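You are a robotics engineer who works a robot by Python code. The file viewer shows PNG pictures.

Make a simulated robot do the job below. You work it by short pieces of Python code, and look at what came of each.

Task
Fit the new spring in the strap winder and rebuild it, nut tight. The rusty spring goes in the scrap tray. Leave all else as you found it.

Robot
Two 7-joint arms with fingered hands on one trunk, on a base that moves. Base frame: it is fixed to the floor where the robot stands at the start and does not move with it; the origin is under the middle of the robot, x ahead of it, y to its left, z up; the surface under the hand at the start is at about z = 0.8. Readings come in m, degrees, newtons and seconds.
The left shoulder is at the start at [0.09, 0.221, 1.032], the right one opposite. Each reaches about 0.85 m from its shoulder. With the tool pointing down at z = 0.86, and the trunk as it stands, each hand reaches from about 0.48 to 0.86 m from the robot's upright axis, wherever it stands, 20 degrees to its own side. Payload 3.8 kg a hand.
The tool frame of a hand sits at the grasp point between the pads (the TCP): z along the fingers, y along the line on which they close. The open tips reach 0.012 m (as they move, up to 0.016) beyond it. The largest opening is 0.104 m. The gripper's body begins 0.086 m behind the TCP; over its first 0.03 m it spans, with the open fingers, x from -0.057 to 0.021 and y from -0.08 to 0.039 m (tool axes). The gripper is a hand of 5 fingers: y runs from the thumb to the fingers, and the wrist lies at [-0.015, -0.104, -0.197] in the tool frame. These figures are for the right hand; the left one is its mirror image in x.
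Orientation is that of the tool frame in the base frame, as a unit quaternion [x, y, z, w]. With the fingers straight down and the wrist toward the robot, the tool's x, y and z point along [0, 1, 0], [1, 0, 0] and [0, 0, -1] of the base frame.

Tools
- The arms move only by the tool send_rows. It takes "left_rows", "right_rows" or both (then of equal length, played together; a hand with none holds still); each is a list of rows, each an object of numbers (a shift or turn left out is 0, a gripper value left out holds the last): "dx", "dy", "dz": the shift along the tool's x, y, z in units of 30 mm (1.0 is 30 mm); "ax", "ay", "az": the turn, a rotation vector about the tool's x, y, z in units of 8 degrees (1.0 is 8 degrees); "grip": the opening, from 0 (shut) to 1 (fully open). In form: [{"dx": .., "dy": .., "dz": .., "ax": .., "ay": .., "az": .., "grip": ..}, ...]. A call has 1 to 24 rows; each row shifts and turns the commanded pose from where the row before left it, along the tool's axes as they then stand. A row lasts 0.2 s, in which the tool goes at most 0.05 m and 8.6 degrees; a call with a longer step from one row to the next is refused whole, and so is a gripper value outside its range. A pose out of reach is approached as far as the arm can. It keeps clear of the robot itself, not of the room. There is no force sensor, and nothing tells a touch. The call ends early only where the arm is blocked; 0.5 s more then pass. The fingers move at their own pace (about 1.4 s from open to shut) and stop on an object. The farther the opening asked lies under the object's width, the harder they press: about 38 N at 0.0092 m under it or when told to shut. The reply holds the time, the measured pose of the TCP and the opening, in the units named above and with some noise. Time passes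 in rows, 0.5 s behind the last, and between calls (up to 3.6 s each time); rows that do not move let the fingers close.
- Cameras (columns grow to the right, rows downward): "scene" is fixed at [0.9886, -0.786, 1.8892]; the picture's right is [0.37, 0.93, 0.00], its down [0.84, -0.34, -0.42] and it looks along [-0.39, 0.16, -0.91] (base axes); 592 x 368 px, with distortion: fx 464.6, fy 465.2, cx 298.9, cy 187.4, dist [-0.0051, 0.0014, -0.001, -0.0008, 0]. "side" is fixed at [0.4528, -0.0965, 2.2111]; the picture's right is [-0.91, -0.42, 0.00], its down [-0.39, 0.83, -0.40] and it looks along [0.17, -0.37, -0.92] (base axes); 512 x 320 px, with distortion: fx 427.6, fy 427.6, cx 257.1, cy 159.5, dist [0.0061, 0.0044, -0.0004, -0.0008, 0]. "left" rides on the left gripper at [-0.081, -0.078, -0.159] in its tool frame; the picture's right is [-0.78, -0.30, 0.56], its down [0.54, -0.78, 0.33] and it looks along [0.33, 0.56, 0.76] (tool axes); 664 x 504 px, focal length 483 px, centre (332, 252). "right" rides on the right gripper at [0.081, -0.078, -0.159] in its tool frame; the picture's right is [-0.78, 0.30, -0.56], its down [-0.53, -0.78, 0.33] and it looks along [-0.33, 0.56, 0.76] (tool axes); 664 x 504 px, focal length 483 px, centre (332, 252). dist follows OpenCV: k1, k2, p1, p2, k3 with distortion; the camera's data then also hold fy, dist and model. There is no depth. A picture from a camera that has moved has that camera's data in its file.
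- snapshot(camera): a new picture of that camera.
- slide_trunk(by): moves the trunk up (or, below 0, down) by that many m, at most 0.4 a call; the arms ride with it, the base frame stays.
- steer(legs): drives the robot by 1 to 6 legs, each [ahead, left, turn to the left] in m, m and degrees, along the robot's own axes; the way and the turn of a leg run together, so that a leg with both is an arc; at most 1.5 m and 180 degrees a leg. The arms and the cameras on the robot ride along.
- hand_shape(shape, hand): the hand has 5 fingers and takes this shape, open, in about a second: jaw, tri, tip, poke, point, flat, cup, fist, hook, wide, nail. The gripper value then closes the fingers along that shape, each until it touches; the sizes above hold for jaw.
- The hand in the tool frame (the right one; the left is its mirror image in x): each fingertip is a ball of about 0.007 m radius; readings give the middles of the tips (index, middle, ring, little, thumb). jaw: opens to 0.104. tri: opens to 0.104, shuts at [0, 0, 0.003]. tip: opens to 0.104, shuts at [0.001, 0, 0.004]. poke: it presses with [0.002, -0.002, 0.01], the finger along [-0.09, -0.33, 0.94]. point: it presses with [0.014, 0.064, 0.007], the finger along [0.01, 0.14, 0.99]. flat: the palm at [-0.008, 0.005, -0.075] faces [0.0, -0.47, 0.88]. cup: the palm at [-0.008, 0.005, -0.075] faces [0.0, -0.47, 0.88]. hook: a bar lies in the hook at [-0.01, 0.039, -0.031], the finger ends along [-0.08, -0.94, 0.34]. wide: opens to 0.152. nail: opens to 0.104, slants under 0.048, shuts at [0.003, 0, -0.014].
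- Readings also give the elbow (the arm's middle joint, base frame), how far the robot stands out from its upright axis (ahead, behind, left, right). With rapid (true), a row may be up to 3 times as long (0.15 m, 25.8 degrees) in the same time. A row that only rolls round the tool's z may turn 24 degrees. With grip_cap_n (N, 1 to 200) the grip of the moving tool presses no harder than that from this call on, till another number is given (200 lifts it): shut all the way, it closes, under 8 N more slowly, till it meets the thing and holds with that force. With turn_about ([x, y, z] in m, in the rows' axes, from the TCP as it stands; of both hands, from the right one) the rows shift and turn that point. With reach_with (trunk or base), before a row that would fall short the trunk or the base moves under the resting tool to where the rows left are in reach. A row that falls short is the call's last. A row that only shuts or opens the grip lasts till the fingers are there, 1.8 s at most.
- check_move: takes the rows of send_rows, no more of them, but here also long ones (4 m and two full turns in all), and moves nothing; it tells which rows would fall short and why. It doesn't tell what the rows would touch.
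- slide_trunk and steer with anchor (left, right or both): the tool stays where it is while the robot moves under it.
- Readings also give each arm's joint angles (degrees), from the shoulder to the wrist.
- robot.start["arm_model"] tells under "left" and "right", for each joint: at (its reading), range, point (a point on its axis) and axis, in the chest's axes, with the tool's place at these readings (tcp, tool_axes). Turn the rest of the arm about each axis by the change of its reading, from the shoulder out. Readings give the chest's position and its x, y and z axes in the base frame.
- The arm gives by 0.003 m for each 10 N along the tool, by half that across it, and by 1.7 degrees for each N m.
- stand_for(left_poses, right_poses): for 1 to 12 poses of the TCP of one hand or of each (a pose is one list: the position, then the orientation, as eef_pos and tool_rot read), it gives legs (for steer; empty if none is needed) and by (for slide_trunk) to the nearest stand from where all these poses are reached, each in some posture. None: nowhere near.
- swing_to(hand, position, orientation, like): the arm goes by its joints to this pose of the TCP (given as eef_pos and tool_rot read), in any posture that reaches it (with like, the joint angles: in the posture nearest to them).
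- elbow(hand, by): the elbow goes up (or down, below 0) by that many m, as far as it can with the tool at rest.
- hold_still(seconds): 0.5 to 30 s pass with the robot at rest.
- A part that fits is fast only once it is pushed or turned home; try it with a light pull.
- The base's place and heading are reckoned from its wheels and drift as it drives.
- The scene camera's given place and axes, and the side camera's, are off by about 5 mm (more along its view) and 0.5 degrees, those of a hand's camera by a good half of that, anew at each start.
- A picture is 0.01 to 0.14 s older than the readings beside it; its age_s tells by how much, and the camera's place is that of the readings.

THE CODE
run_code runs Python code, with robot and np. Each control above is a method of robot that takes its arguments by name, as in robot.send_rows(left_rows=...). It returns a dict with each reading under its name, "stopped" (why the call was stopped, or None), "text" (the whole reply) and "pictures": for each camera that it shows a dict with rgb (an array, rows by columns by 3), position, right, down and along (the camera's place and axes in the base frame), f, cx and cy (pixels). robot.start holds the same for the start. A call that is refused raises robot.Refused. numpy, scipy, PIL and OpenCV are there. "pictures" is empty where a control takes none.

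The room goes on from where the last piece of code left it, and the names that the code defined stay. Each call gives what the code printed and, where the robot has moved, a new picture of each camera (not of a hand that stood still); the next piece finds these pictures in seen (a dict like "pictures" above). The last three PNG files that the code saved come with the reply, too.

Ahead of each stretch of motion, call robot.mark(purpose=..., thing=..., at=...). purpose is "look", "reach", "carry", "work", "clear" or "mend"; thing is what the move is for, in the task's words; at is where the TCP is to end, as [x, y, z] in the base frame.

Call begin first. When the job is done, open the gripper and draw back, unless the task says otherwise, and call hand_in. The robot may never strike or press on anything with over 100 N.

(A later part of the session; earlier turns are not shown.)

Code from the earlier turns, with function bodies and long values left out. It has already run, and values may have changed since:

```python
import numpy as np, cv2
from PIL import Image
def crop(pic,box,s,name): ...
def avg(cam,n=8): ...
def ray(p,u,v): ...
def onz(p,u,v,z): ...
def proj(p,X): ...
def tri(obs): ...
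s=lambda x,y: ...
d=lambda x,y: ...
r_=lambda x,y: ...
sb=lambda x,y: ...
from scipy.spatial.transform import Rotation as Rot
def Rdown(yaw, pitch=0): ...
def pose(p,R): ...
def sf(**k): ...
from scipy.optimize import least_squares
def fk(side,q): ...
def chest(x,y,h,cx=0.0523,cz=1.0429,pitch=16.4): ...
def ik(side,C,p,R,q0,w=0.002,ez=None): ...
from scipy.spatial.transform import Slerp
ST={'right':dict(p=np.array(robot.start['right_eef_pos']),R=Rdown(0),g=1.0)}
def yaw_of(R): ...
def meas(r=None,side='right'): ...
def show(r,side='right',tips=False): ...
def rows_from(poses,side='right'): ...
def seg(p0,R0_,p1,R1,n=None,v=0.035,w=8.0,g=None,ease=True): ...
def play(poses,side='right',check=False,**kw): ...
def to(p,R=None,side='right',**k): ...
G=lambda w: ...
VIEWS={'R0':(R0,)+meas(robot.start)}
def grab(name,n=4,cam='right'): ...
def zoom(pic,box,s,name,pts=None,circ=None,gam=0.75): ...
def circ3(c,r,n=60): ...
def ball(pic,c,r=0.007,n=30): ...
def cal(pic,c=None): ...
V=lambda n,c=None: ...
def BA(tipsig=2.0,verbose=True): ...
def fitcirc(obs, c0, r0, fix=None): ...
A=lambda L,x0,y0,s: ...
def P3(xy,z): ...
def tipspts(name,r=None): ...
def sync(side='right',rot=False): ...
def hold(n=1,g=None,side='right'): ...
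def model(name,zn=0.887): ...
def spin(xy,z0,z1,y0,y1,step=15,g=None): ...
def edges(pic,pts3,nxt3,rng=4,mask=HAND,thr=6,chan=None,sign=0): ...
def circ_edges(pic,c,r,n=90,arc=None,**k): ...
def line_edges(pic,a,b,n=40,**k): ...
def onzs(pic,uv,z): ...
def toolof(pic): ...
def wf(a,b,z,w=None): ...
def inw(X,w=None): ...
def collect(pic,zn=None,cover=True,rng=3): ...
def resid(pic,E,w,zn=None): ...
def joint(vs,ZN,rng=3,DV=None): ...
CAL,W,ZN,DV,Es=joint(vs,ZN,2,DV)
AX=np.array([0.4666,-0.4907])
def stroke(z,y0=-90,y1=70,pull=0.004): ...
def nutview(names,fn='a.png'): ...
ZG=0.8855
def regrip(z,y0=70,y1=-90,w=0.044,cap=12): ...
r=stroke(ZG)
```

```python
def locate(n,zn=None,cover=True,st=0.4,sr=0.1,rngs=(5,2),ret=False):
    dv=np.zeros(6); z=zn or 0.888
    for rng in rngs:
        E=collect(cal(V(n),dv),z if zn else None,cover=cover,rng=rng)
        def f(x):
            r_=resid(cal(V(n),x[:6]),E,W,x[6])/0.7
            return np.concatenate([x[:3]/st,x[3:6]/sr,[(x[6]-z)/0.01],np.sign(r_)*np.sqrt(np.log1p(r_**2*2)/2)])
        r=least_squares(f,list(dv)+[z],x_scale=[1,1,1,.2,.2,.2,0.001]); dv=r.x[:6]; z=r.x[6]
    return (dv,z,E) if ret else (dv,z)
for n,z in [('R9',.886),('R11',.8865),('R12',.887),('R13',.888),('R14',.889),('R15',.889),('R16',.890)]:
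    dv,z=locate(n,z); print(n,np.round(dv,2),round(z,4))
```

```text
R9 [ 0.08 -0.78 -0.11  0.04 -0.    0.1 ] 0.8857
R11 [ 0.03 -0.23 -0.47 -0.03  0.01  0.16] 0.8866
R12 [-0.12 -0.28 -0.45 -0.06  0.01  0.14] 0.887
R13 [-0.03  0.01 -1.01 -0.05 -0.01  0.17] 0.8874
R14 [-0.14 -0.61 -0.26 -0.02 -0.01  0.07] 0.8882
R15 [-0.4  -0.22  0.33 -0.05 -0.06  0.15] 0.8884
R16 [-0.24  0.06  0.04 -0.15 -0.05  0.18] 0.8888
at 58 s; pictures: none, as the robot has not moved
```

```python
print(robot.check_move(right_rows=[dict(az=80/8),dict(az=80/8),dict(az=30/8)])['text'])
ZG=0.886
regrip(ZG,y1=-120); r=stroke(ZG,y0=-120); grab('R17',1); print(toolof(VIEWS['R17'][0])[0]); print(locate('R17',0.890))
nutview(['R14','R16','R17'])
```

```text
every row is in reach
right fingertips at the last pose, as now bent (base frame): [[0.466, -0.51, 0.886], [0.451, -0.502, 0.887], [0.448, -0.474, 0.956], [0.438, -0.466, 0.96], [0.479, -0.472, 0.886]]
t 63.1 stop None p [ 0.4666 -0.492   0.8865] yaw -120.0 z-axis [ 0.0039 -0.001  -1.    ] w 0.0247
   err mm [ 0.  -1.3  0.5] rot [-0.06 -0.22 -0.02] q [-7.8, 134.2, 5.9, 98.0, 103.0, -90.7, 136.9] elb [0.2022, -0.4284, 1.2076]
[[0.0089, 0.0181, 0.0044], [-0.0092, 0.0184, 0.0041], [-0.0253, -0.0079, -0.0573], [-0.0359, -0.0084, -0.0631], [0.0003, -0.022, 0.003]]
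t 66.2 stop None p [ 0.4662 -0.4905  0.8892] yaw 70.3 z-axis [-0.0016  0.0023 -1.    ] w 0.0222
   err mm [-0.4  0.2 -0.8] rot [0.13 0.09 0.3 ] q [67.5, 87.1, -39.8, 79.0, 122.4, -92.4, -75.4] elb [0.1304, -0.5112, 1.0278]
[[0.0088, 0.0166, 0.004], [-0.0094, 0.0177, 0.0034], [-0.0254, -0.0052, -0.0654], [-0.0368, -0.0051, -0.0705], [0.0007, -0.0216, 0.0032]]
[ 0.4661 -0.4895  0.8887]
(array([ 0.0203,  0.2709,  0.3103, -0.1152, -0.0058,  0.1015]), np.float64(0.8895192924496512))
at 66 s; pictures: scene, side, a.png
```

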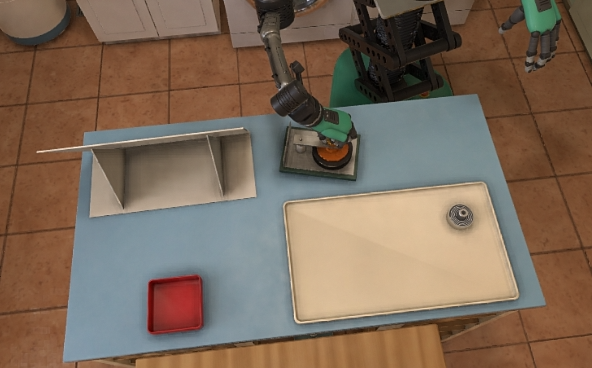

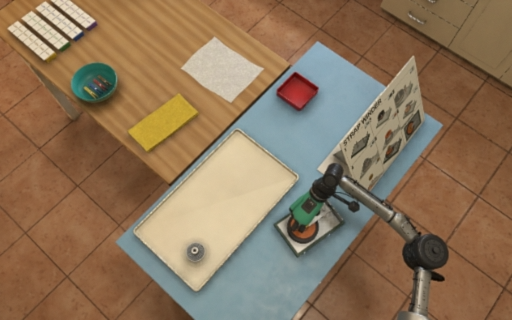

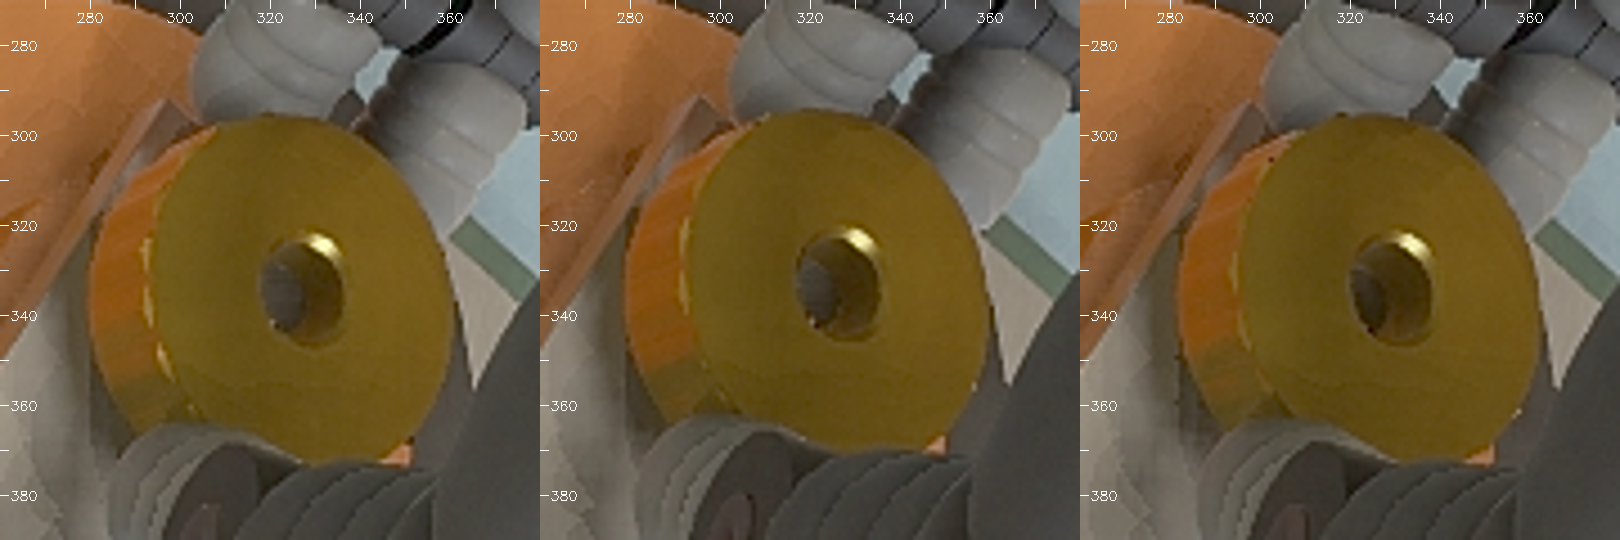

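```python
zn=0.8895; k=18
for i in range(2):
    ZG=zn-0.0028
    regrip(ZG,y1=-120); r=stroke(ZG,y0=-120); n='R%d'%k; k+=1; grab(n,1)
    dv,z=locate(n,zn+0.0015); print(n,toolof(VIEWS[n][0])[0],'nut',round(z,4),'rise',round((z-zn)*1000,2))
    free=z-zn>0.0016; zn=z
    if free: break
nutview(['R%d'%j for j in range(k-3,k)])
```

```text
t 71.6 stop None p [ 0.4667 -0.4898  0.8882] yaw -119.8 z-axis [ 0. -0. -1.] w 0.0265
   err mm [0.1 0.9 1.5] rot [0.  0.  0.2] q [-8.2, 134.1, 6.4, 98.0, 102.8, -91.0, 137.1] elb [0.1991, -0.4289, 1.2075]
[[0.0086, 0.0209, 0.0035], [-0.009, 0.0197, 0.0039], [-0.0249, -0.0073, -0.0599], [-0.0346, -0.0079, -0.0659], [0.0002, -0.0198, 0.0036]]
t 74.6 stop None p [ 0.4672 -0.4915  0.8888] yaw 69.7 z-axis [ 0.0063  0.0009 -1.    ] w 0.0248
   err mm [ 0.6 -0.8 -1.9] rot [ 0.05 -0.36 -0.28] q [67.4, 87.2, -40.1, 79.0, 122.5, -91.6, -75.4] elb [0.1287, -0.5126, 1.0281]
[[0.0079, 0.0188, 0.0026], [-0.0084, 0.0186, 0.0038], [-0.0252, -0.0047, -0.0657], [-0.0375, -0.0054, -0.0698], [0.0002, -0.0198, 0.0036]]
R18 [ 0.4683 -0.4912  0.8886] nut 0.8902 rise 0.67
t 79.7 stop None p [ 0.4667 -0.4909  0.8862] yaw -119.8 z-axis [-0.0019  0.0005 -1.    ] w 0.026
   err mm [ 0.1 -0.2 -1.2] rot [0.03 0.11 0.2 ] q [-8.4, 132.6, 7.7, 97.7, 101.5, -92.4, 136.9] elb [0.1989, -0.4315, 1.2027]
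[[0.0094, 0.0187, 0.0054], [-0.009, 0.019, 0.0034], [-0.0254, -0.0069, -0.0598], [-0.0362, -0.0075, -0.0659], [-0.0005, -0.0209, 0.0031]]
t 82.8 stop None p [ 0.467  -0.491   0.8913] yaw 70.2 z-axis [ 0.0043  0.0013 -1.    ] w 0.0244
   err mm [ 0.4 -0.3 -0.1] rot [ 0.07 -0.25  0.19] q [67.5, 86.8, -39.5, 78.7, 122.1, -92.3, -75.3] elb [0.132, -0.5123, 1.0294]
[[0.0092, 0.0179, 0.0039], [-0.0079, 0.0182, 0.0025], [-0.0252, -0.0035, -0.0659], [-0.0372, -0.0066, -0.0711], [0.0006, -0.0208, 0.0029]]
R19 [ 0.4683 -0.4904  0.8924] nut 0.8953 rise 5.1
at 83 s; pictures: scene, right, side, a.png
```

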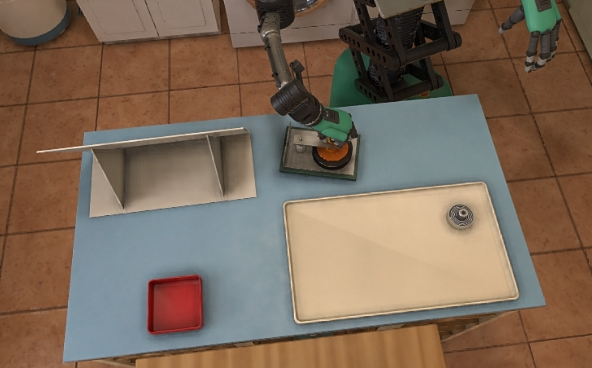

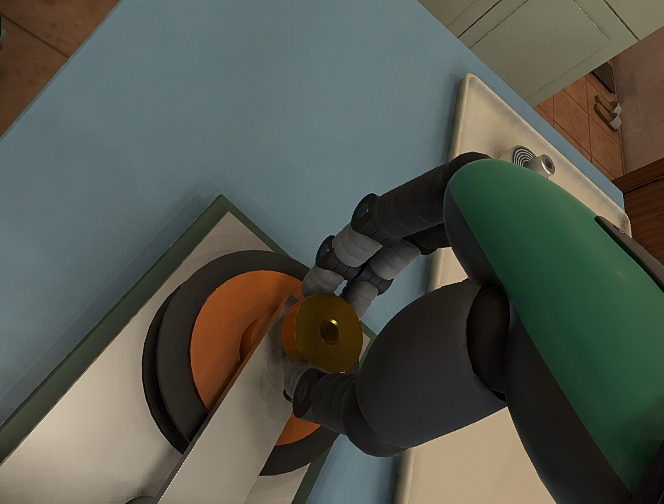

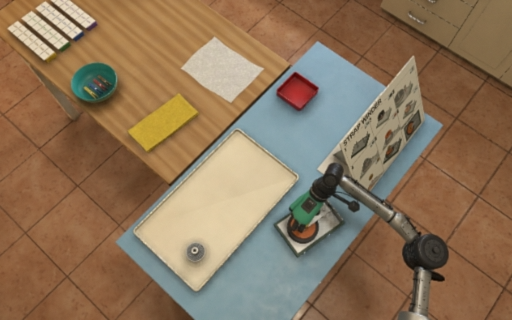

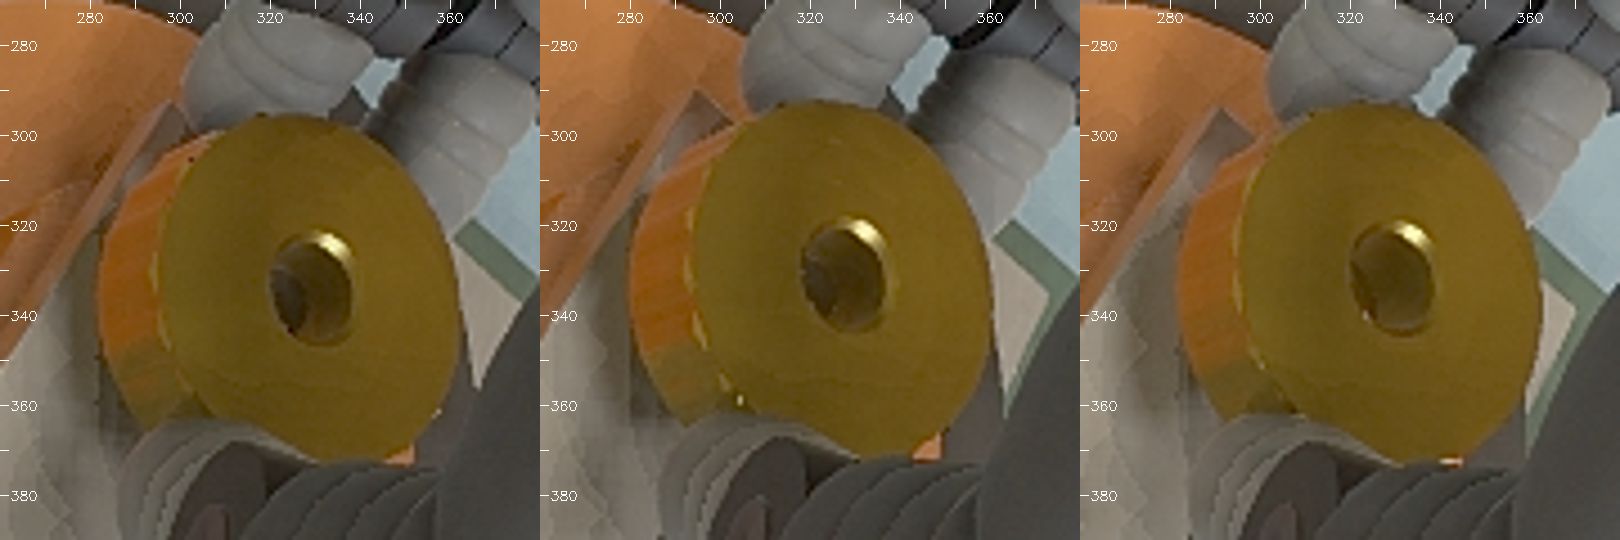

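```python
def montage(items,fn,s=6,h=20):
    ims=[]
    for n,X in items:
        pic=V(n) if isinstance(n,str) else n
        u,v=proj(pic,X)[0]; u=int(np.clip(u,h,pic['rgb'].shape[1]-h)); v=int(np.clip(v,h,pic['rgb'].shape[0]-h))
        im=zoom(pic,(u-h,v-h,u+h,v+h),s,None); cv2.putText(im,'%s %d,%d'%(n if isinstance(n,str) else '',u-h,v-h),(30,2*h*s-8),0,0.5,(0,255,255),1); ims.append(im)
    Image.fromarray(np.hstack(ims)).save(fn)
montage([(n,[0.505,-0.715,0.80]) for n in('R1','R2','R7')],'a.png',s=8,h=25)
montage([(n,wf(-0.07,-0.066,0.81)) for n in('R0','R4','R6','R8')],'b.png',s=8,h=22)
montage([(n,[0.555,-0.655,0.815]) for n in('R1','R2','R4')],'c.png',s=5,h=40)
```

```text
at 83 s; pictures: a.png, b.png, c.png
```

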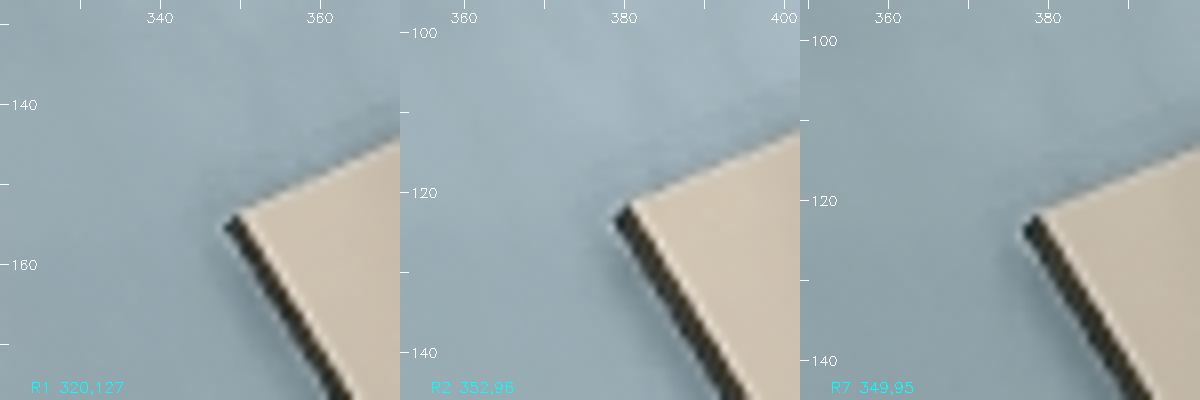

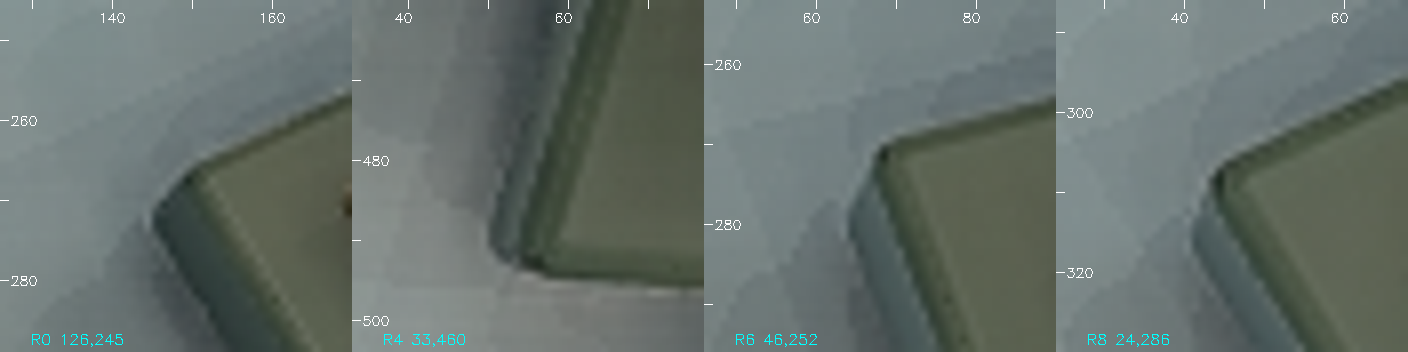

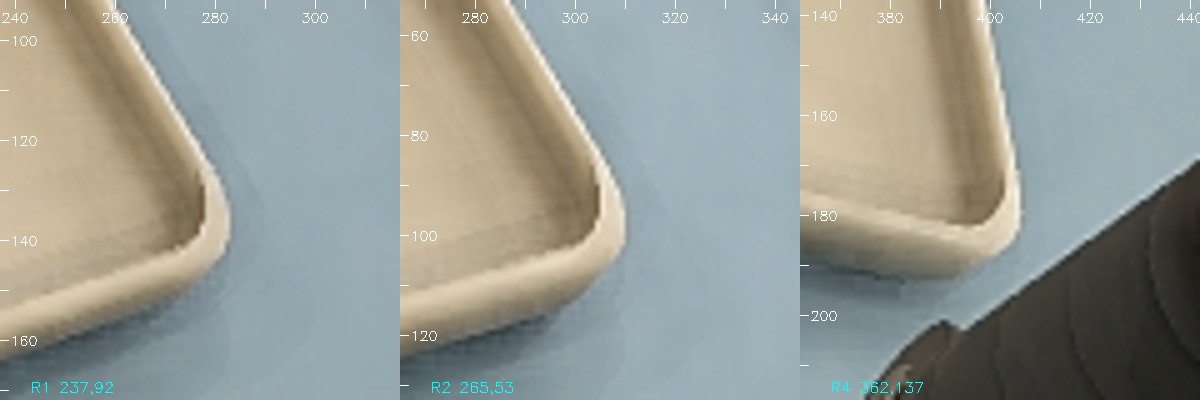

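```python
print('board foot bottom',tri([(V('R1'),348.0,155.5),(V('R2'),378.7,123.7),(V('R7'),376.8,124.0)]))
print('base bottom',tri([(V('R0'),145.2,272.5),(V('R4'),50.5,491.5),(V('R6'),64.3,279),(V('R8'),41,316)]))
print('rim',tri([(V('R1'),278,136),(V('R2'),305,95.5),(V('R4'),403,176)]))
NV=np.array([0.962,-0.272]); UV=np.array([0.272,0.962]); nu=lambda n,u:n*NV+u*UV
NUTXY=nu(0.765,-0.17); print(NUTXY)
def blend(pts,Rs,v=0.04,w=8.0,g=None,side='right'):
    # smooth path through the waypoints (first is the present pose); corners rounded by smoothing
    pts=[ST[side]['p']]+[np.array(p,float) for p in pts]; Rs=[ST[side]['R']]+list(Rs)
    cost=[max(np.linalg.norm(pts[i+1]-pts[i])/v,np.degrees(Rot.from_matrix(Rs[i].T@Rs[i+1]).magnitude())/w,1e-3) for i in range(len(pts)-1)]
    T=np.concatenate([[0],np.cumsum(cost)]); n=int(np.ceil(T[-1]))+1
    wts=np.ones(n); wts[0]=wts[-1]=0.5; ts=np.minimum(np.cumsum(wts)/wts.sum()*T[-1],T[-1])
    sl=Slerp(T,Rot.from_matrix(Rs)); P_=np.array(pts)
    return [(np.array([np.interp(t,T,P_[:,k]) for k in range(3)]),sl(t).as_matrix(),g) for t in ts]
def ext(path,p,R=None,**k): return path+seg(path[-1][0],path[-1][1],p,path[-1][1] if R is None else R,**k)
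robot.mark(purpose='carry',thing='nut',at=[float(NUTXY[0]),float(NUTXY[1]),0.82])
up=seg(ST['right']['p'],Rdown(70),P3(AX,0.915),Rdown(70),n=3)
keep=dict(ST['right']); ST['right'].update(p=up[-1][0],R=up[-1][1])
mid=AX+(NUTXY-AX)*0.5
rest=blend([P3(AX+(NUTXY-AX)*0.12,0.925),P3(mid,0.915),P3(AX+(NUTXY-AX)*0.9,0.875),P3(NUTXY,0.845)],[Rdown(60),Rdown(25),Rdown(-8),Rdown(-16)])
ST['right'].update(keep)
path=up+rest; print(len(path))
rr=play(path,check=True)
if 'every row' in rr['text']:
    r=play(path); print(r['right_fingertips']); grab('N1',2)
    zoom(VIEWS['N1'][0],(0,0,664,504),2,'a.png')
```

```text
board foot bottom (array([ 0.5022, -0.715 ,  0.7999]), [0.0003, 0.0007, 0.0004])
base bottom (array([ 0.4436, -0.3965,  0.8028]), [0.0009, 0.0006, 0.0007, 0.0007])
rim (array([ 0.5528, -0.6458,  0.8226]), [0.0006, 0.0009, 0.0005])
[ 0.6897 -0.3716]
15
every row is in reach
right fingertips at the last pose, as now bent (base frame): [[0.71, -0.367, 0.842], [0.706, -0.384, 0.843], [0.68, -0.394, 0.912], [0.675, -0.405, 0.917], [0.671, -0.364, 0.843]]
t 86.3 stop None p [ 0.6906 -0.3707  0.8475] yaw -16.4 z-axis [-0.0004 -0.0028 -1.    ] w 0.0251
   err mm [0.9 0.9 2.5] rot [-0.16  0.02 -0.42] q [82.4, 52.8, -52.0, 80.3, 50.2, -75.1, 36.6] elb [0.277, -0.4383, 0.9712]
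[[0.0092, 0.0179, 0.0039], [-0.0079, 0.0182, 0.0025], [-0.0252, -0.0035, -0.0659], [-0.0372, -0.0066, -0.0711], [0.001, -0.0193, 0.0026]]
at 86 s; pictures: scene, right, side, a.png
```

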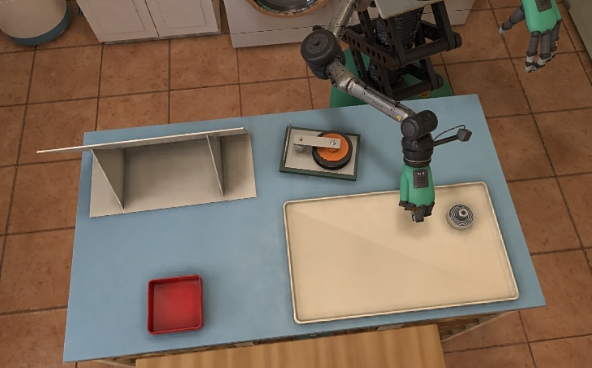

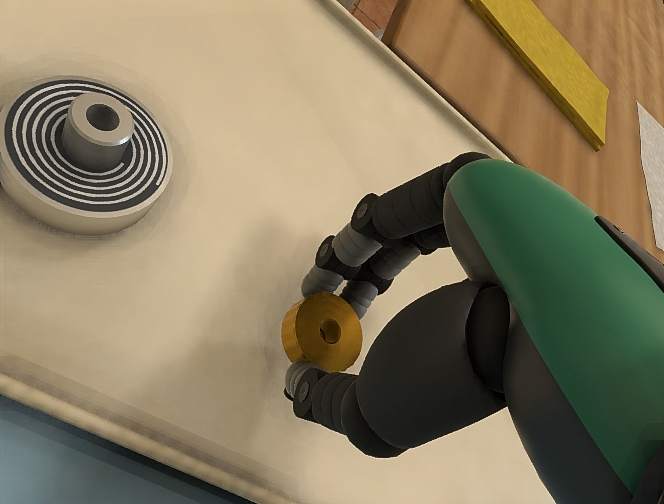

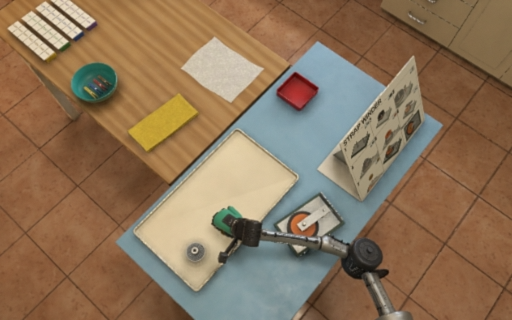

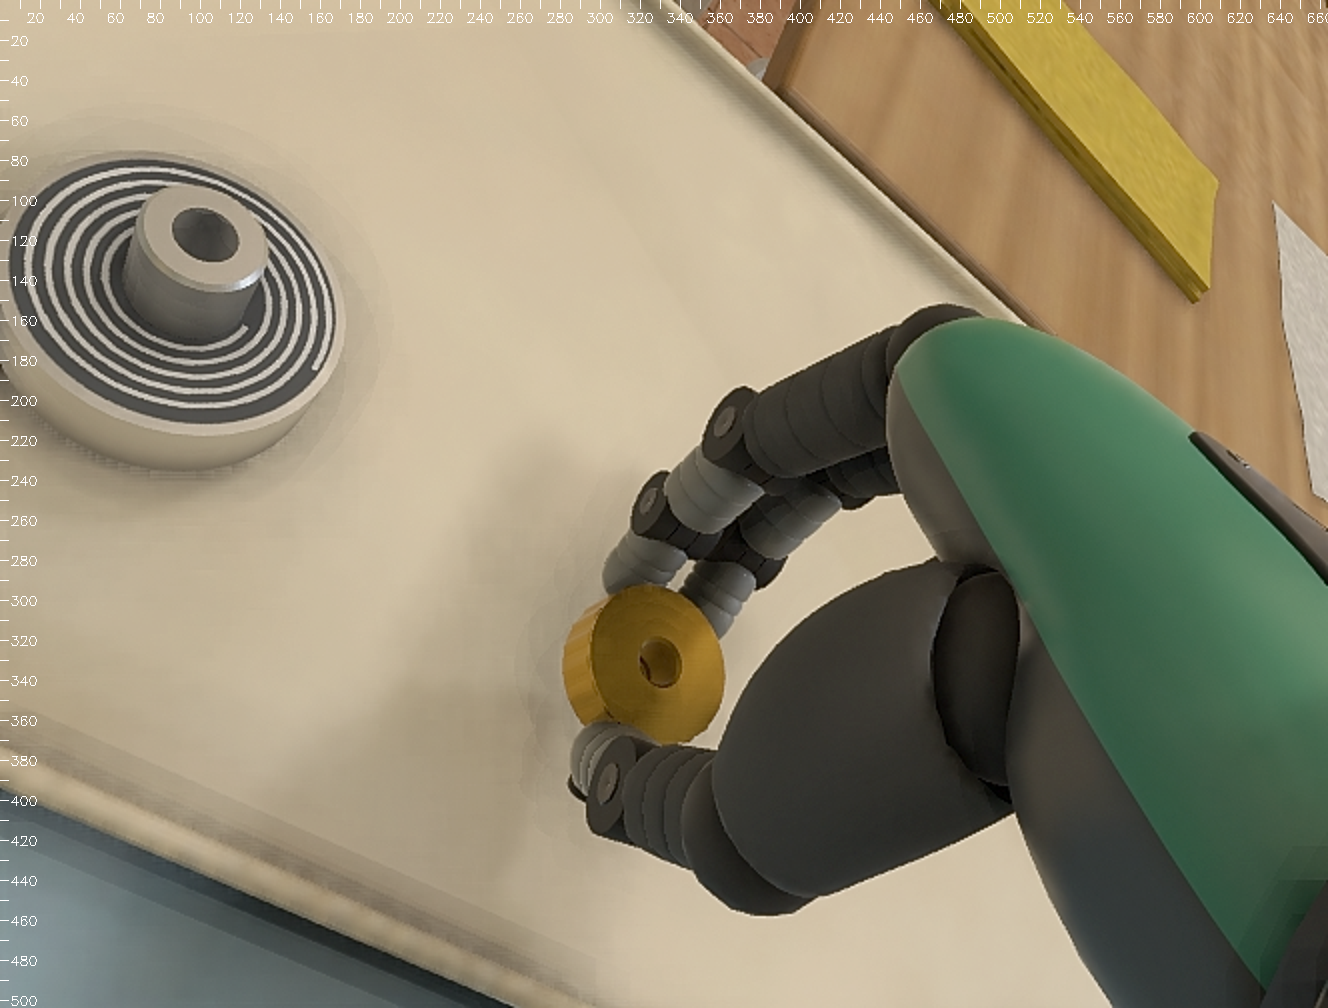

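```python
zoom(VIEWS['N1'][0],(0,60,200,250),6,'a.png')
montage([(n,[0.754,-0.27,0.835]) for n in('R9','R16','R19')],'b.png',s=7,h=35)
```

```text
at 86 s; pictures: a.png, b.png
```

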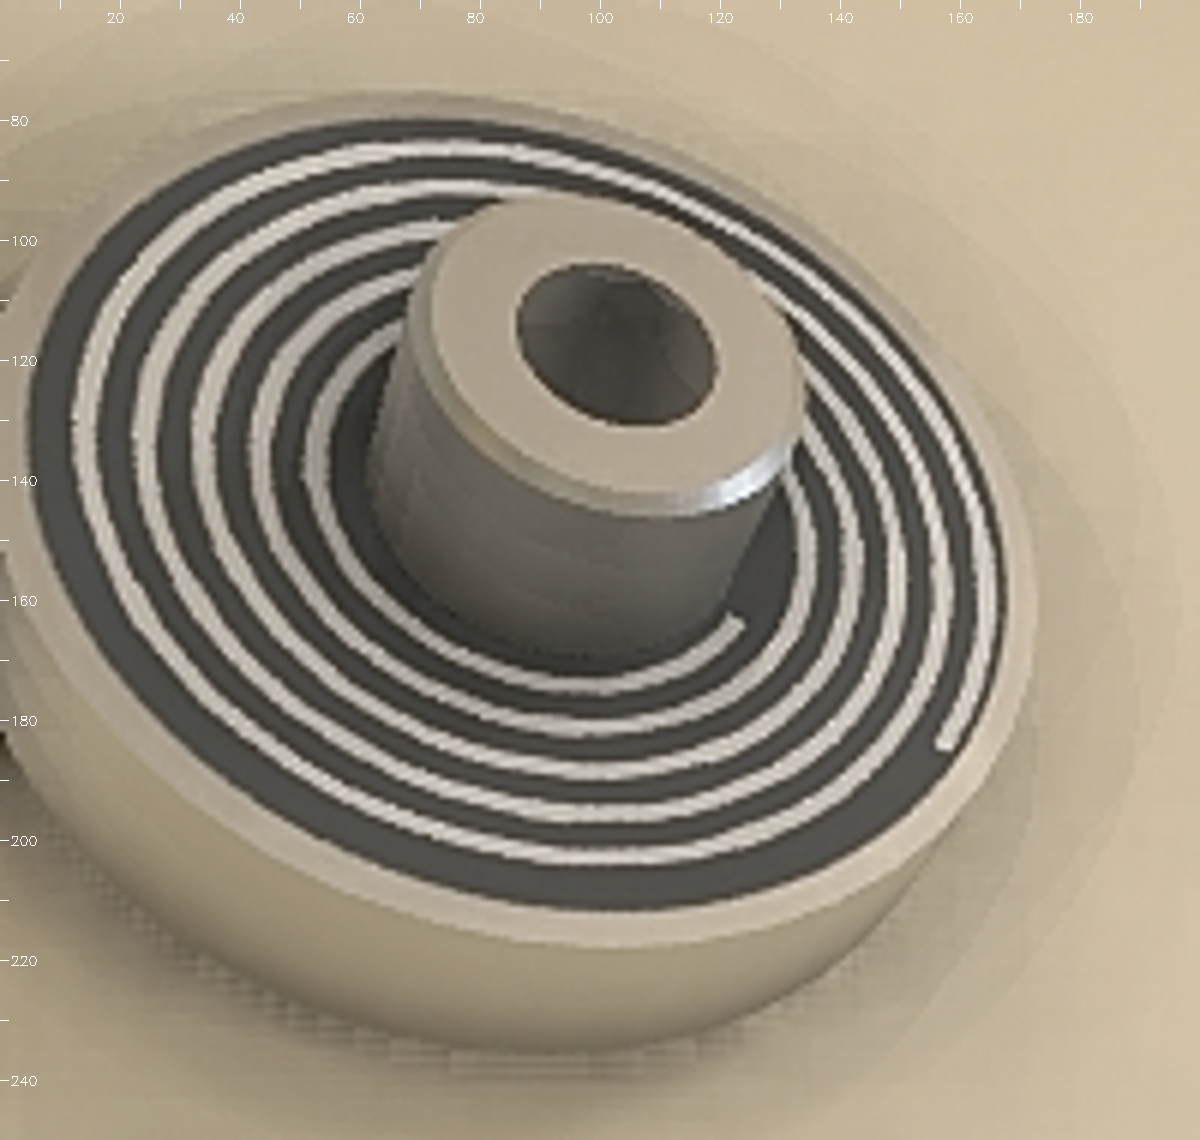

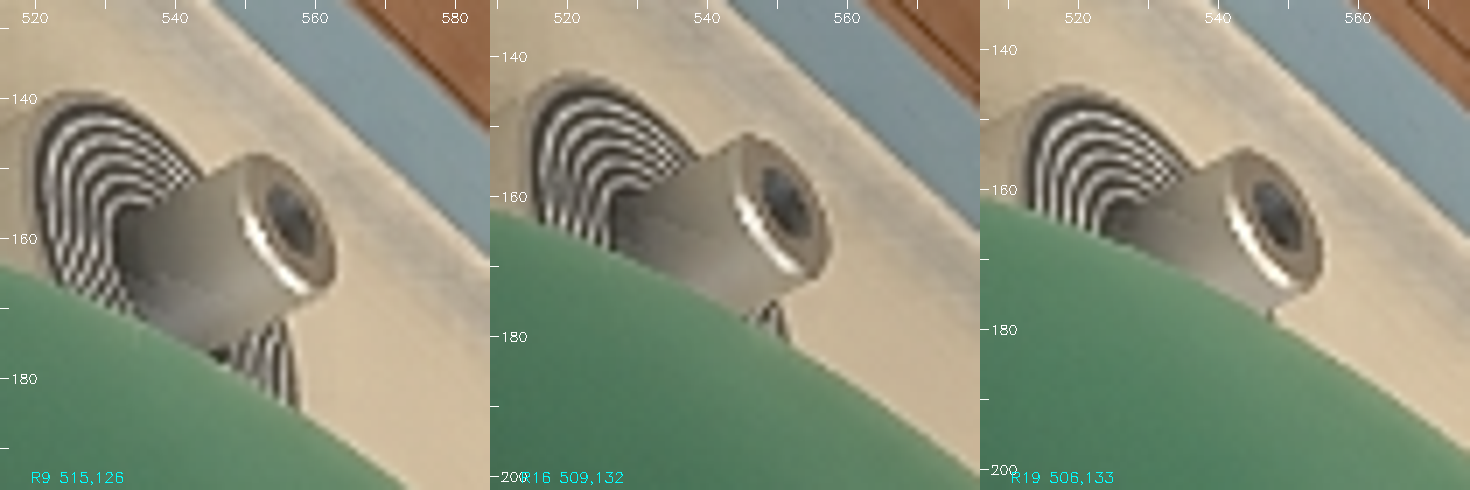

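```python
SP,e=tri([(V('N1'),102.8,117.3),(V('R9'),556.8,157.5),(V('R16'),551.2,160.8),(V('R19'),548.2,163.8)]); print(SP,e)
fx={0:SP[0],1:SP[1]}
print('hole',fitcirc([(V('N1'),A([(516,325),(590,263),(718,360),(640,426),(550,388),(680,295)],0,60,6))],SP,0.005,{2:SP[2]}))
print('hub foot',fitcirc([(V('N1'),A([(371,455),(400,555),(480,630),(590,660),(690,628),(720,595)],0,60,6))],SP-[0,0,0.02],0.01,fx))
print('dark',fitcirc([(V('N1'),A([(26,420),(120,230),(420,118),(700,192),(920,380),(1007,600),(900,810),(610,912),(300,825),(80,620)],0,60,6))],SP-[0,0,0.02],0.03,fx))
print('dark free',fitcirc([(V('N1'),A([(26,420),(120,230),(420,118),(700,192),(920,380),(1007,600),(900,810),(610,912),(300,825),(80,620)],0,60,6))],SP-[0,0,0.02],0.03,{2:0.825}))
x,e=fitcirc([(V('N1'),A([(420,91),(1040,600),(930,830),(610,948),(280,855),(20,600),(120,190)],0,60,6))],SP-[0,0,0.02],0.03,fx); print('rim',x,e)
print('foot',fitcirc([(V('N1'),A([(30,790),(150,915),(330,1018),(540,1053),(720,1025),(850,945)],0,60,6))],SP-[0,0,0.04],0.03,{**fx,3:x[3]}))
print('foot',fitcirc([(V('N1'),A([(30,790),(150,915),(330,1018),(540,1053),(720,1025),(850,945)],0,60,6))],SP-[0,0,0.04],0.03,fx))
print(toolof(VIEWS['N1'][0])[0])
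```

```text
[ 0.7503 -0.2706  0.8443] [0.0006, 0.0015, 0.0016, 0.0008]
hole (array([ 0.7498, -0.2704,  0.8443,  0.0056]), 0.04)
hub foot (array([ 0.7503, -0.2706,  0.8235,  0.011 ]), 0.2)
dark (array([ 0.7503, -0.2706,  0.8235,  0.029 ]), 0.4)
dark free (array([ 0.7494, -0.2702,  0.825 ,  0.0288]), 0.27)
rim [ 0.7503 -0.2706  0.8236  0.0313] 0.34
foot (array([ 0.7503, -0.2706,  0.8039,  0.0313]), 0.34)
foot (array([ 0.7503, -0.2706,  0.8024,  0.0308]), 0.31)
[ 0.6894 -0.3705  0.849 ]
at 86 s; pictures: none, as the robot has not moved
```

```python
r=play(to(P3(NUTXY,0.8155),n=4)); print(r['right_fingertips']); grab('N2',2); print(toolof(VIEWS['N2'][0])[0])
nutview(['N1','N2']); zoom(VIEWS['N2'][0],(0,0,332,252),4,'b.png')
```

```text
t 87.5 stop None p [ 0.691  -0.3721  0.8188] yaw -16.1 z-axis [ 0.0052 -0.0036 -1.    ] w 0.0252
   err mm [ 1.3 -0.5  3.3] rot [-0.21 -0.3  -0.1 ] q [79.2, 52.7, -52.3, 79.8, 48.9, -71.4, 37.3] elb [0.276, -0.4386, 0.9599]
[[0.0092, 0.0179, 0.0039], [-0.0079, 0.0182, 0.0025], [-0.0252, -0.0035, -0.0659], [-0.0372, -0.0066, -0.0711], [0.001, -0.0193, 0.0026]]
[ 0.6908 -0.3722  0.8182]
at 87 s; pictures: scene, right, side, a.png, b.png
```

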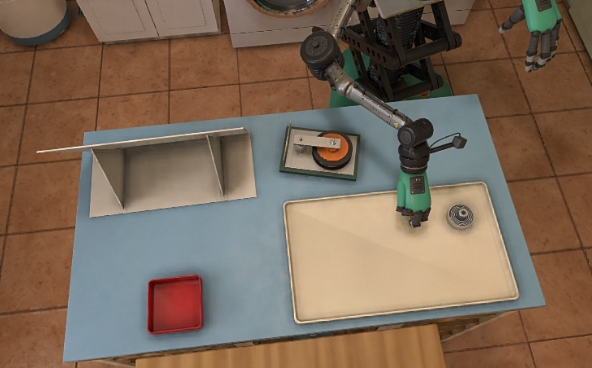

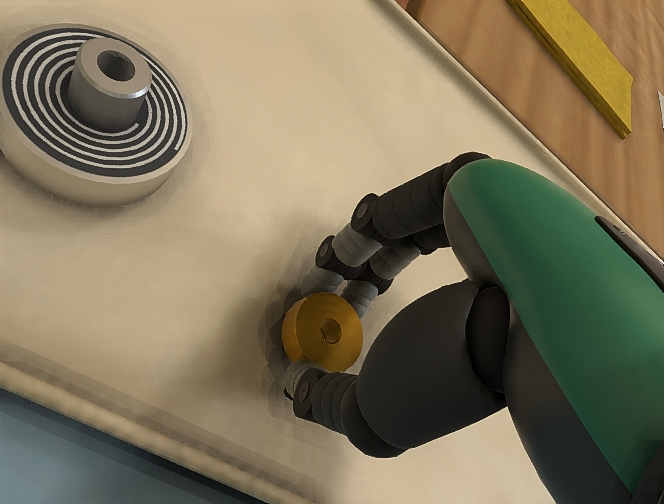

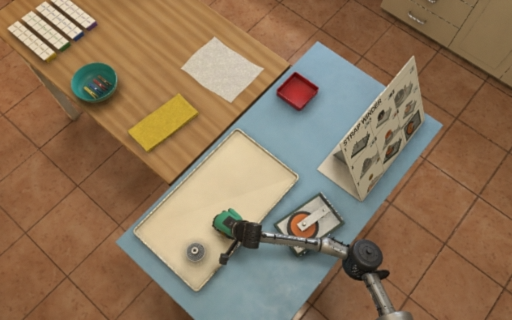

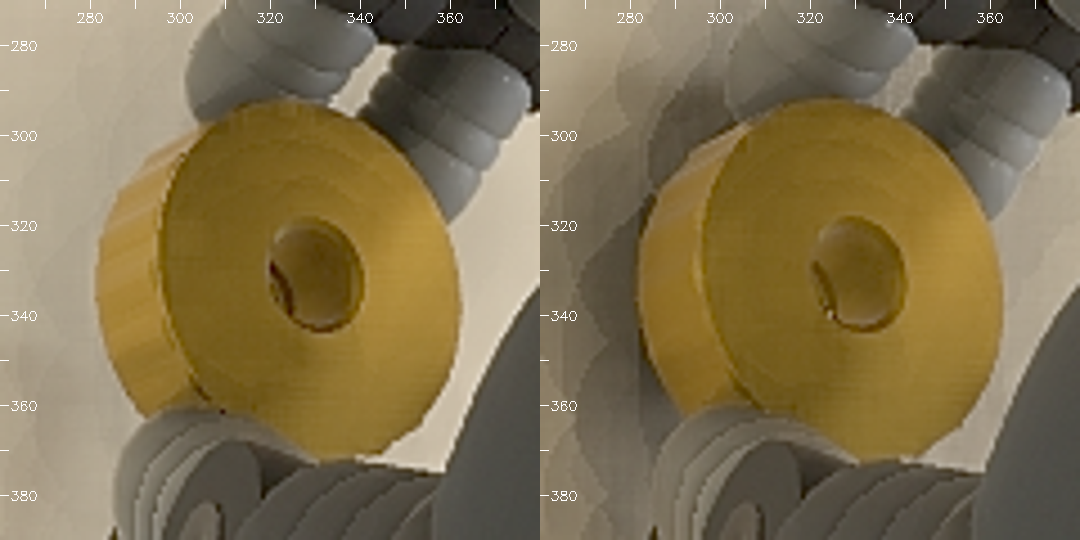

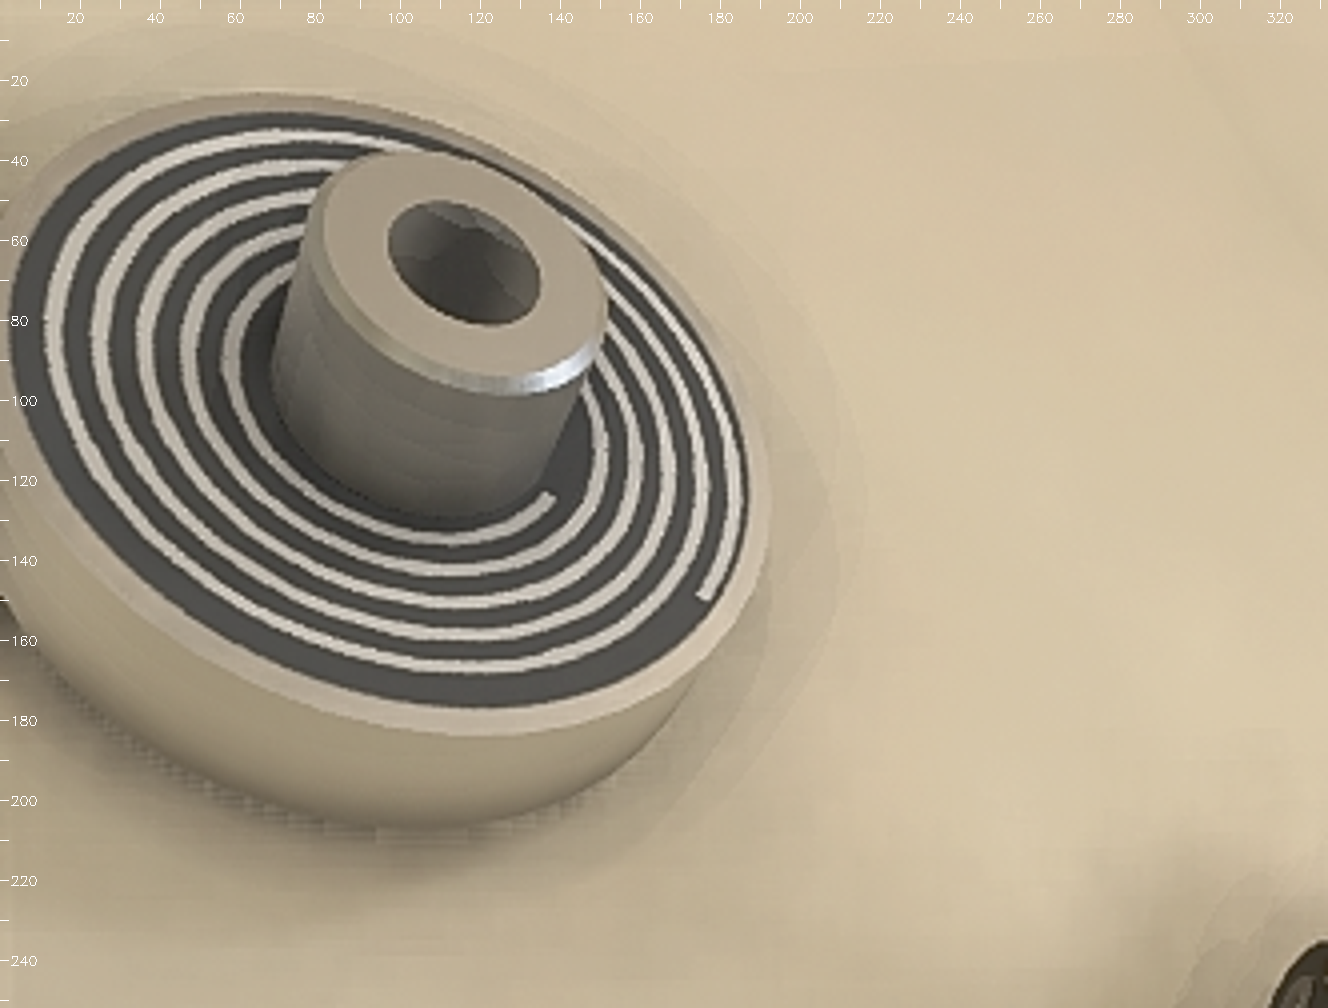

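```python
print(inw(onz(V('R1'),392,291,0.869)),inw(onz(V('R1'),381.3,318,0.869)),inw(onz(V('R1'),229,343.6,0.869)),inw(onz(V('R1'),246.6,398.8,0.869)))
def blendfrom(path,pts,Rs,**k):
    keep=dict(ST['right']); ST['right'].update(p=path[-1][0],R=path[-1][1])
    out=path+blend(pts,Rs,**k); ST['right'].update(keep); return out
robot.mark(purpose='clear',thing='nut',at=[float(NUTXY[0]),float(NUTXY[1]),0.85])
r=play(to(P3(NUTXY,0.8143),n=1)+[(P3(NUTXY,0.8143),Rdown(-16),G(0.046))]+seg(P3(NUTXY,0.8143),Rdown(-16),P3(NUTXY,0.85),Rdown(-16),n=2))
grab('N3',1)
BG=wf(0.040,0,0.91); YB=W['psi']+90
robot.mark(purpose='reach',thing='bridge',at=[float(x) for x in wf(0.04,0,0.871)])
path=blend([P3(NUTXY+(BG[:2]-NUTXY)*0.15,0.885),P3(NUTXY+(BG[:2]-NUTXY)*0.5,0.92),P3(NUTXY+(BG[:2]-NUTXY)*0.85,0.925),BG],[Rdown(-18),Rdown(-23),Rdown(-28),Rdown(YB)],g=G(0.05))
r=play(path); grab('B1',2); print(toolof(VIEWS['B1'][0])[0], locate('B1'))
zoom(VIEWS['B1'][0],(100,200,480,504),3.4,'a.png'); zoom(VIEWS['N3'][0],(0,0,664,504),1.5,'b.png')
```

```text
[[0.0997 0.0133 0.869 ]] [[ 0.0828 -0.0003  0.869 ]] [[-0.0178  0.0141  0.869 ]] [[-0.0179 -0.0138  0.869 ]]
t 89.6 stop None p [ 0.6882 -0.3728  0.8519] yaw -16.3 z-axis [-0.0044 -0.0008 -1.    ] w 0.0465
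   err mm [-1.5 -1.2  1.9] rot [-0.05  0.25 -0.26] q [82.3, 52.5, -50.8, 79.9, 50.3, -75.8, 35.5] elb [0.2758, -0.4403, 0.9706]
t 91.9 stop None p [ 0.4432 -0.5241  0.9125] yaw -30.3 z-axis [ 0.0007  0.0027 -1.    ] w 0.0506
   err mm [-3.3  1.2  2.5] rot [ 0.16 -0.04 -0.09] q [75.2, 114.5, -53.3, 117.4, 80.3, -62.1, 43.4] elb [0.0144, -0.4963, 1.0977]
[ 0.4421 -0.5228  0.9125] (array([ 0.2188,  0.3636,  0.7567,  0.0003,  0.1008, -0.1028]), np.float64(0.888))
at 92 s; pictures: scene, right, side, a.png, b.png
```

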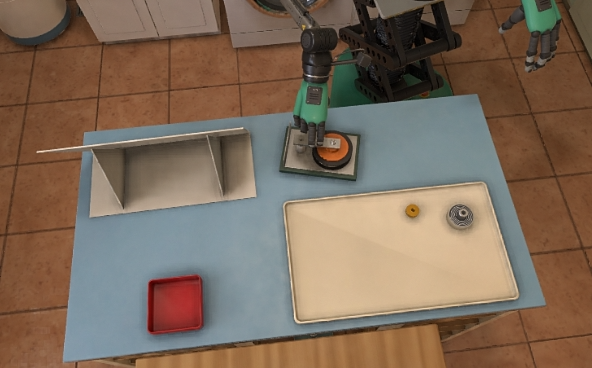

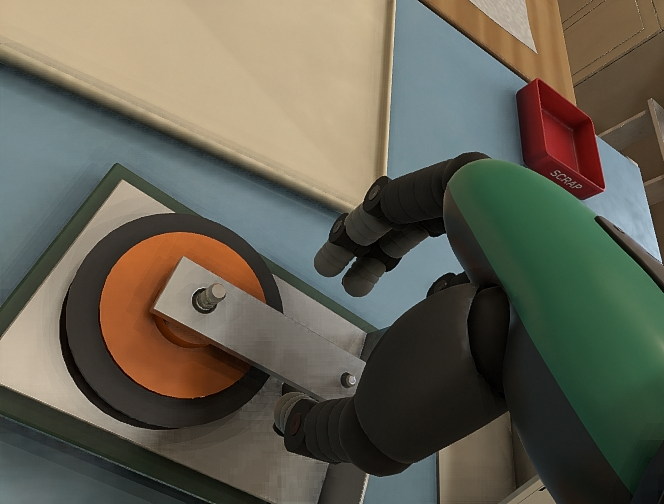

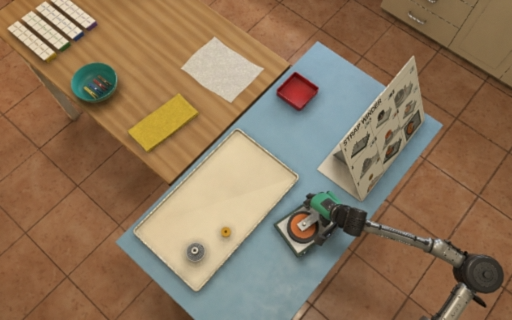

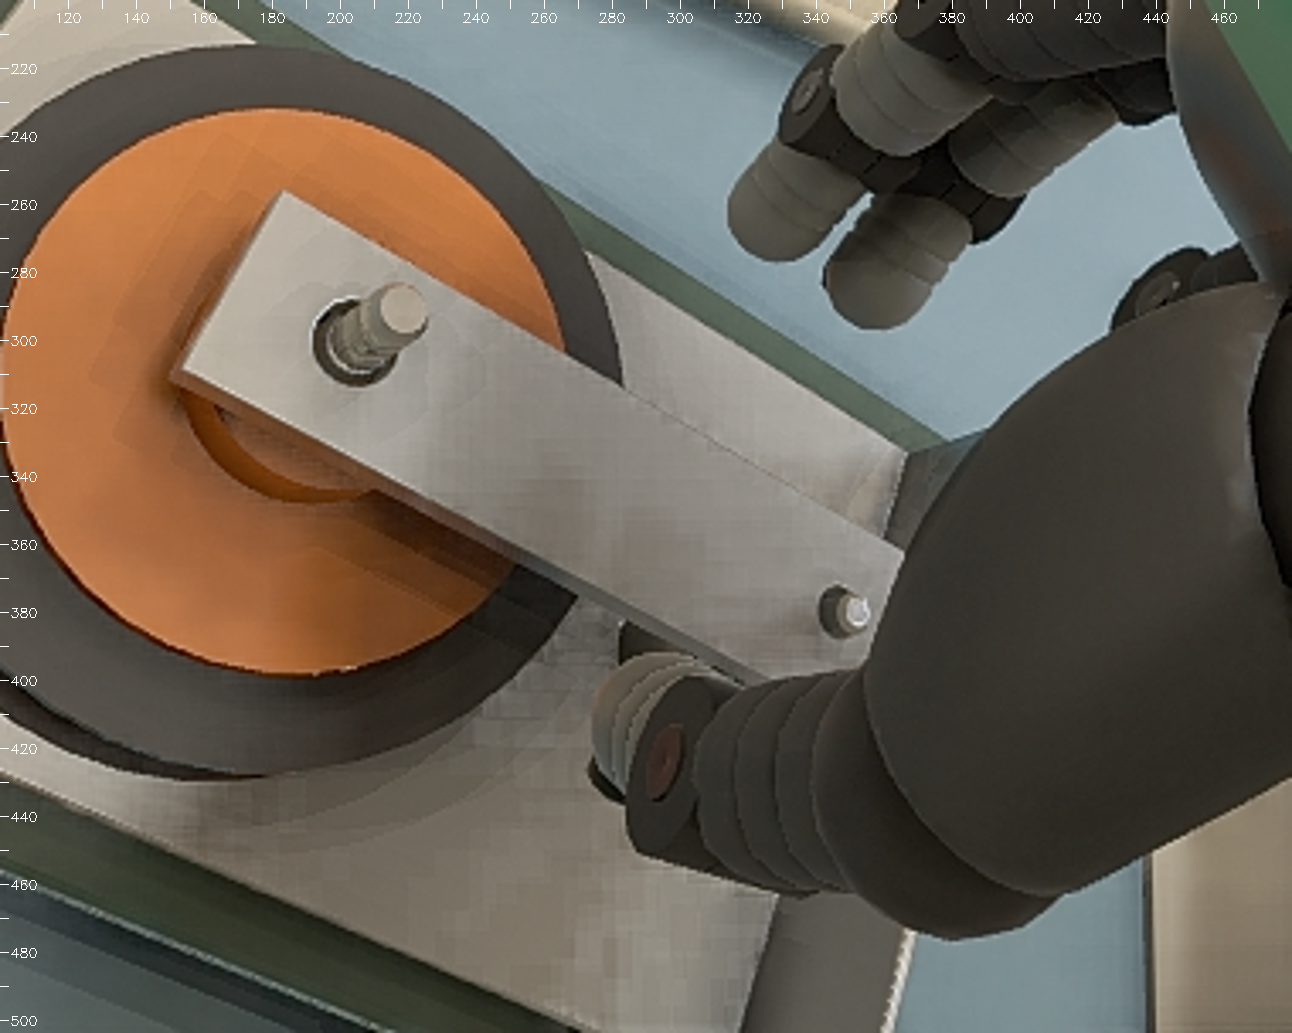

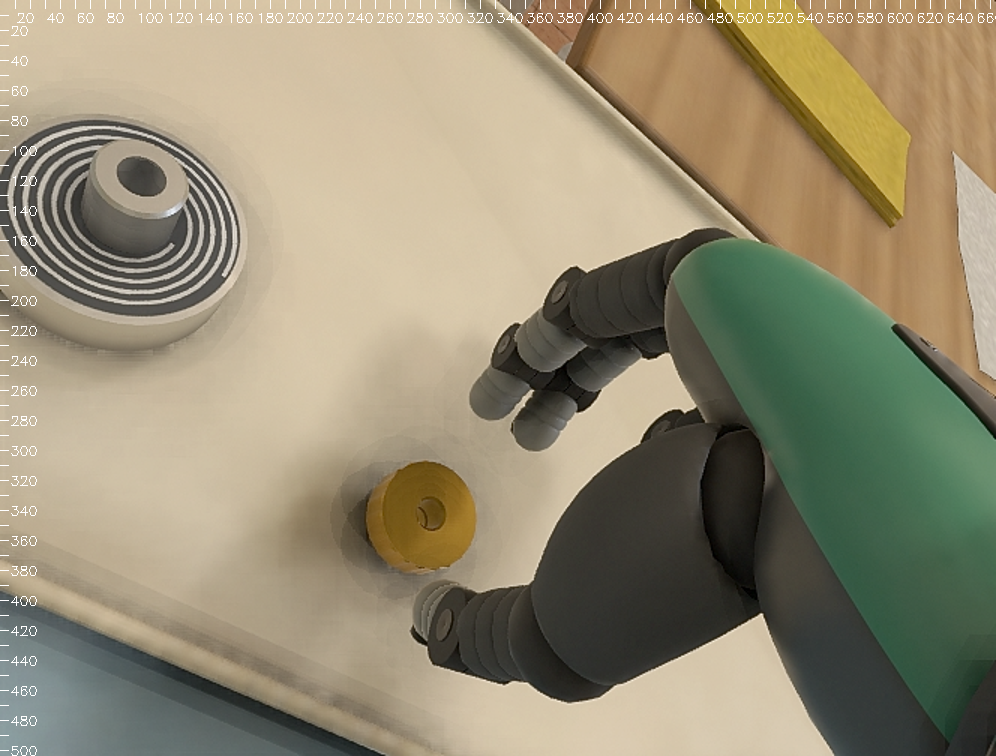

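```python
def tp(n): return toolof(VIEWS[n][0])[0]
grab('B2',2); print(tp('B1'),tp('B2'),ST['right']['p'])
def VL(n,cover=True,**k):
    dv,_=locate(n,cover=cover,**k); return cal(V(n),dv)
b1=VL('B1'); r1=cal(V('R1'),DV['R1']); r8=cal(V('R8'),DV['R8']); r0=cal(V('R0'),DV['R0'])
zoom(VIEWS['B1'][0],(140,245,250,335),10,'a.png'); zoom(VIEWS['B1'][0],(320,350,380,410),10,'b.png')
print('stud top',inw(tri([(b1,218.3,290.5),(r1,282.2,354.7),(r0,328.8,281.6)])[0]))
print('pin top',inw(tri([(b1,351.8,379.2),(r1,384.0,316.4)])[0]))
print('c1',inw(tri([(b1,183.3,255.6),(r1,229.0,343.6),(r0,315.8,257.7)])[0]))
print('c2',inw(tri([(b1,153.8,308.3),(r1,246.6,398.8),(r0,287.6,274.0)])[0]))
```

```text
[ 0.4421 -0.5228  0.9125] [ 0.4421 -0.5228  0.9125] [ 0.4465 -0.5253  0.91  ]
stud top [[-0.0002  0.0002  0.884 ]]
pin top [[0.0816 0.0003 0.8733]]
c1 [[-0.0178  0.014   0.868 ]]
c2 [[-0.018  -0.0141  0.8691]]
at 92 s; pictures: a.png, b.png
```

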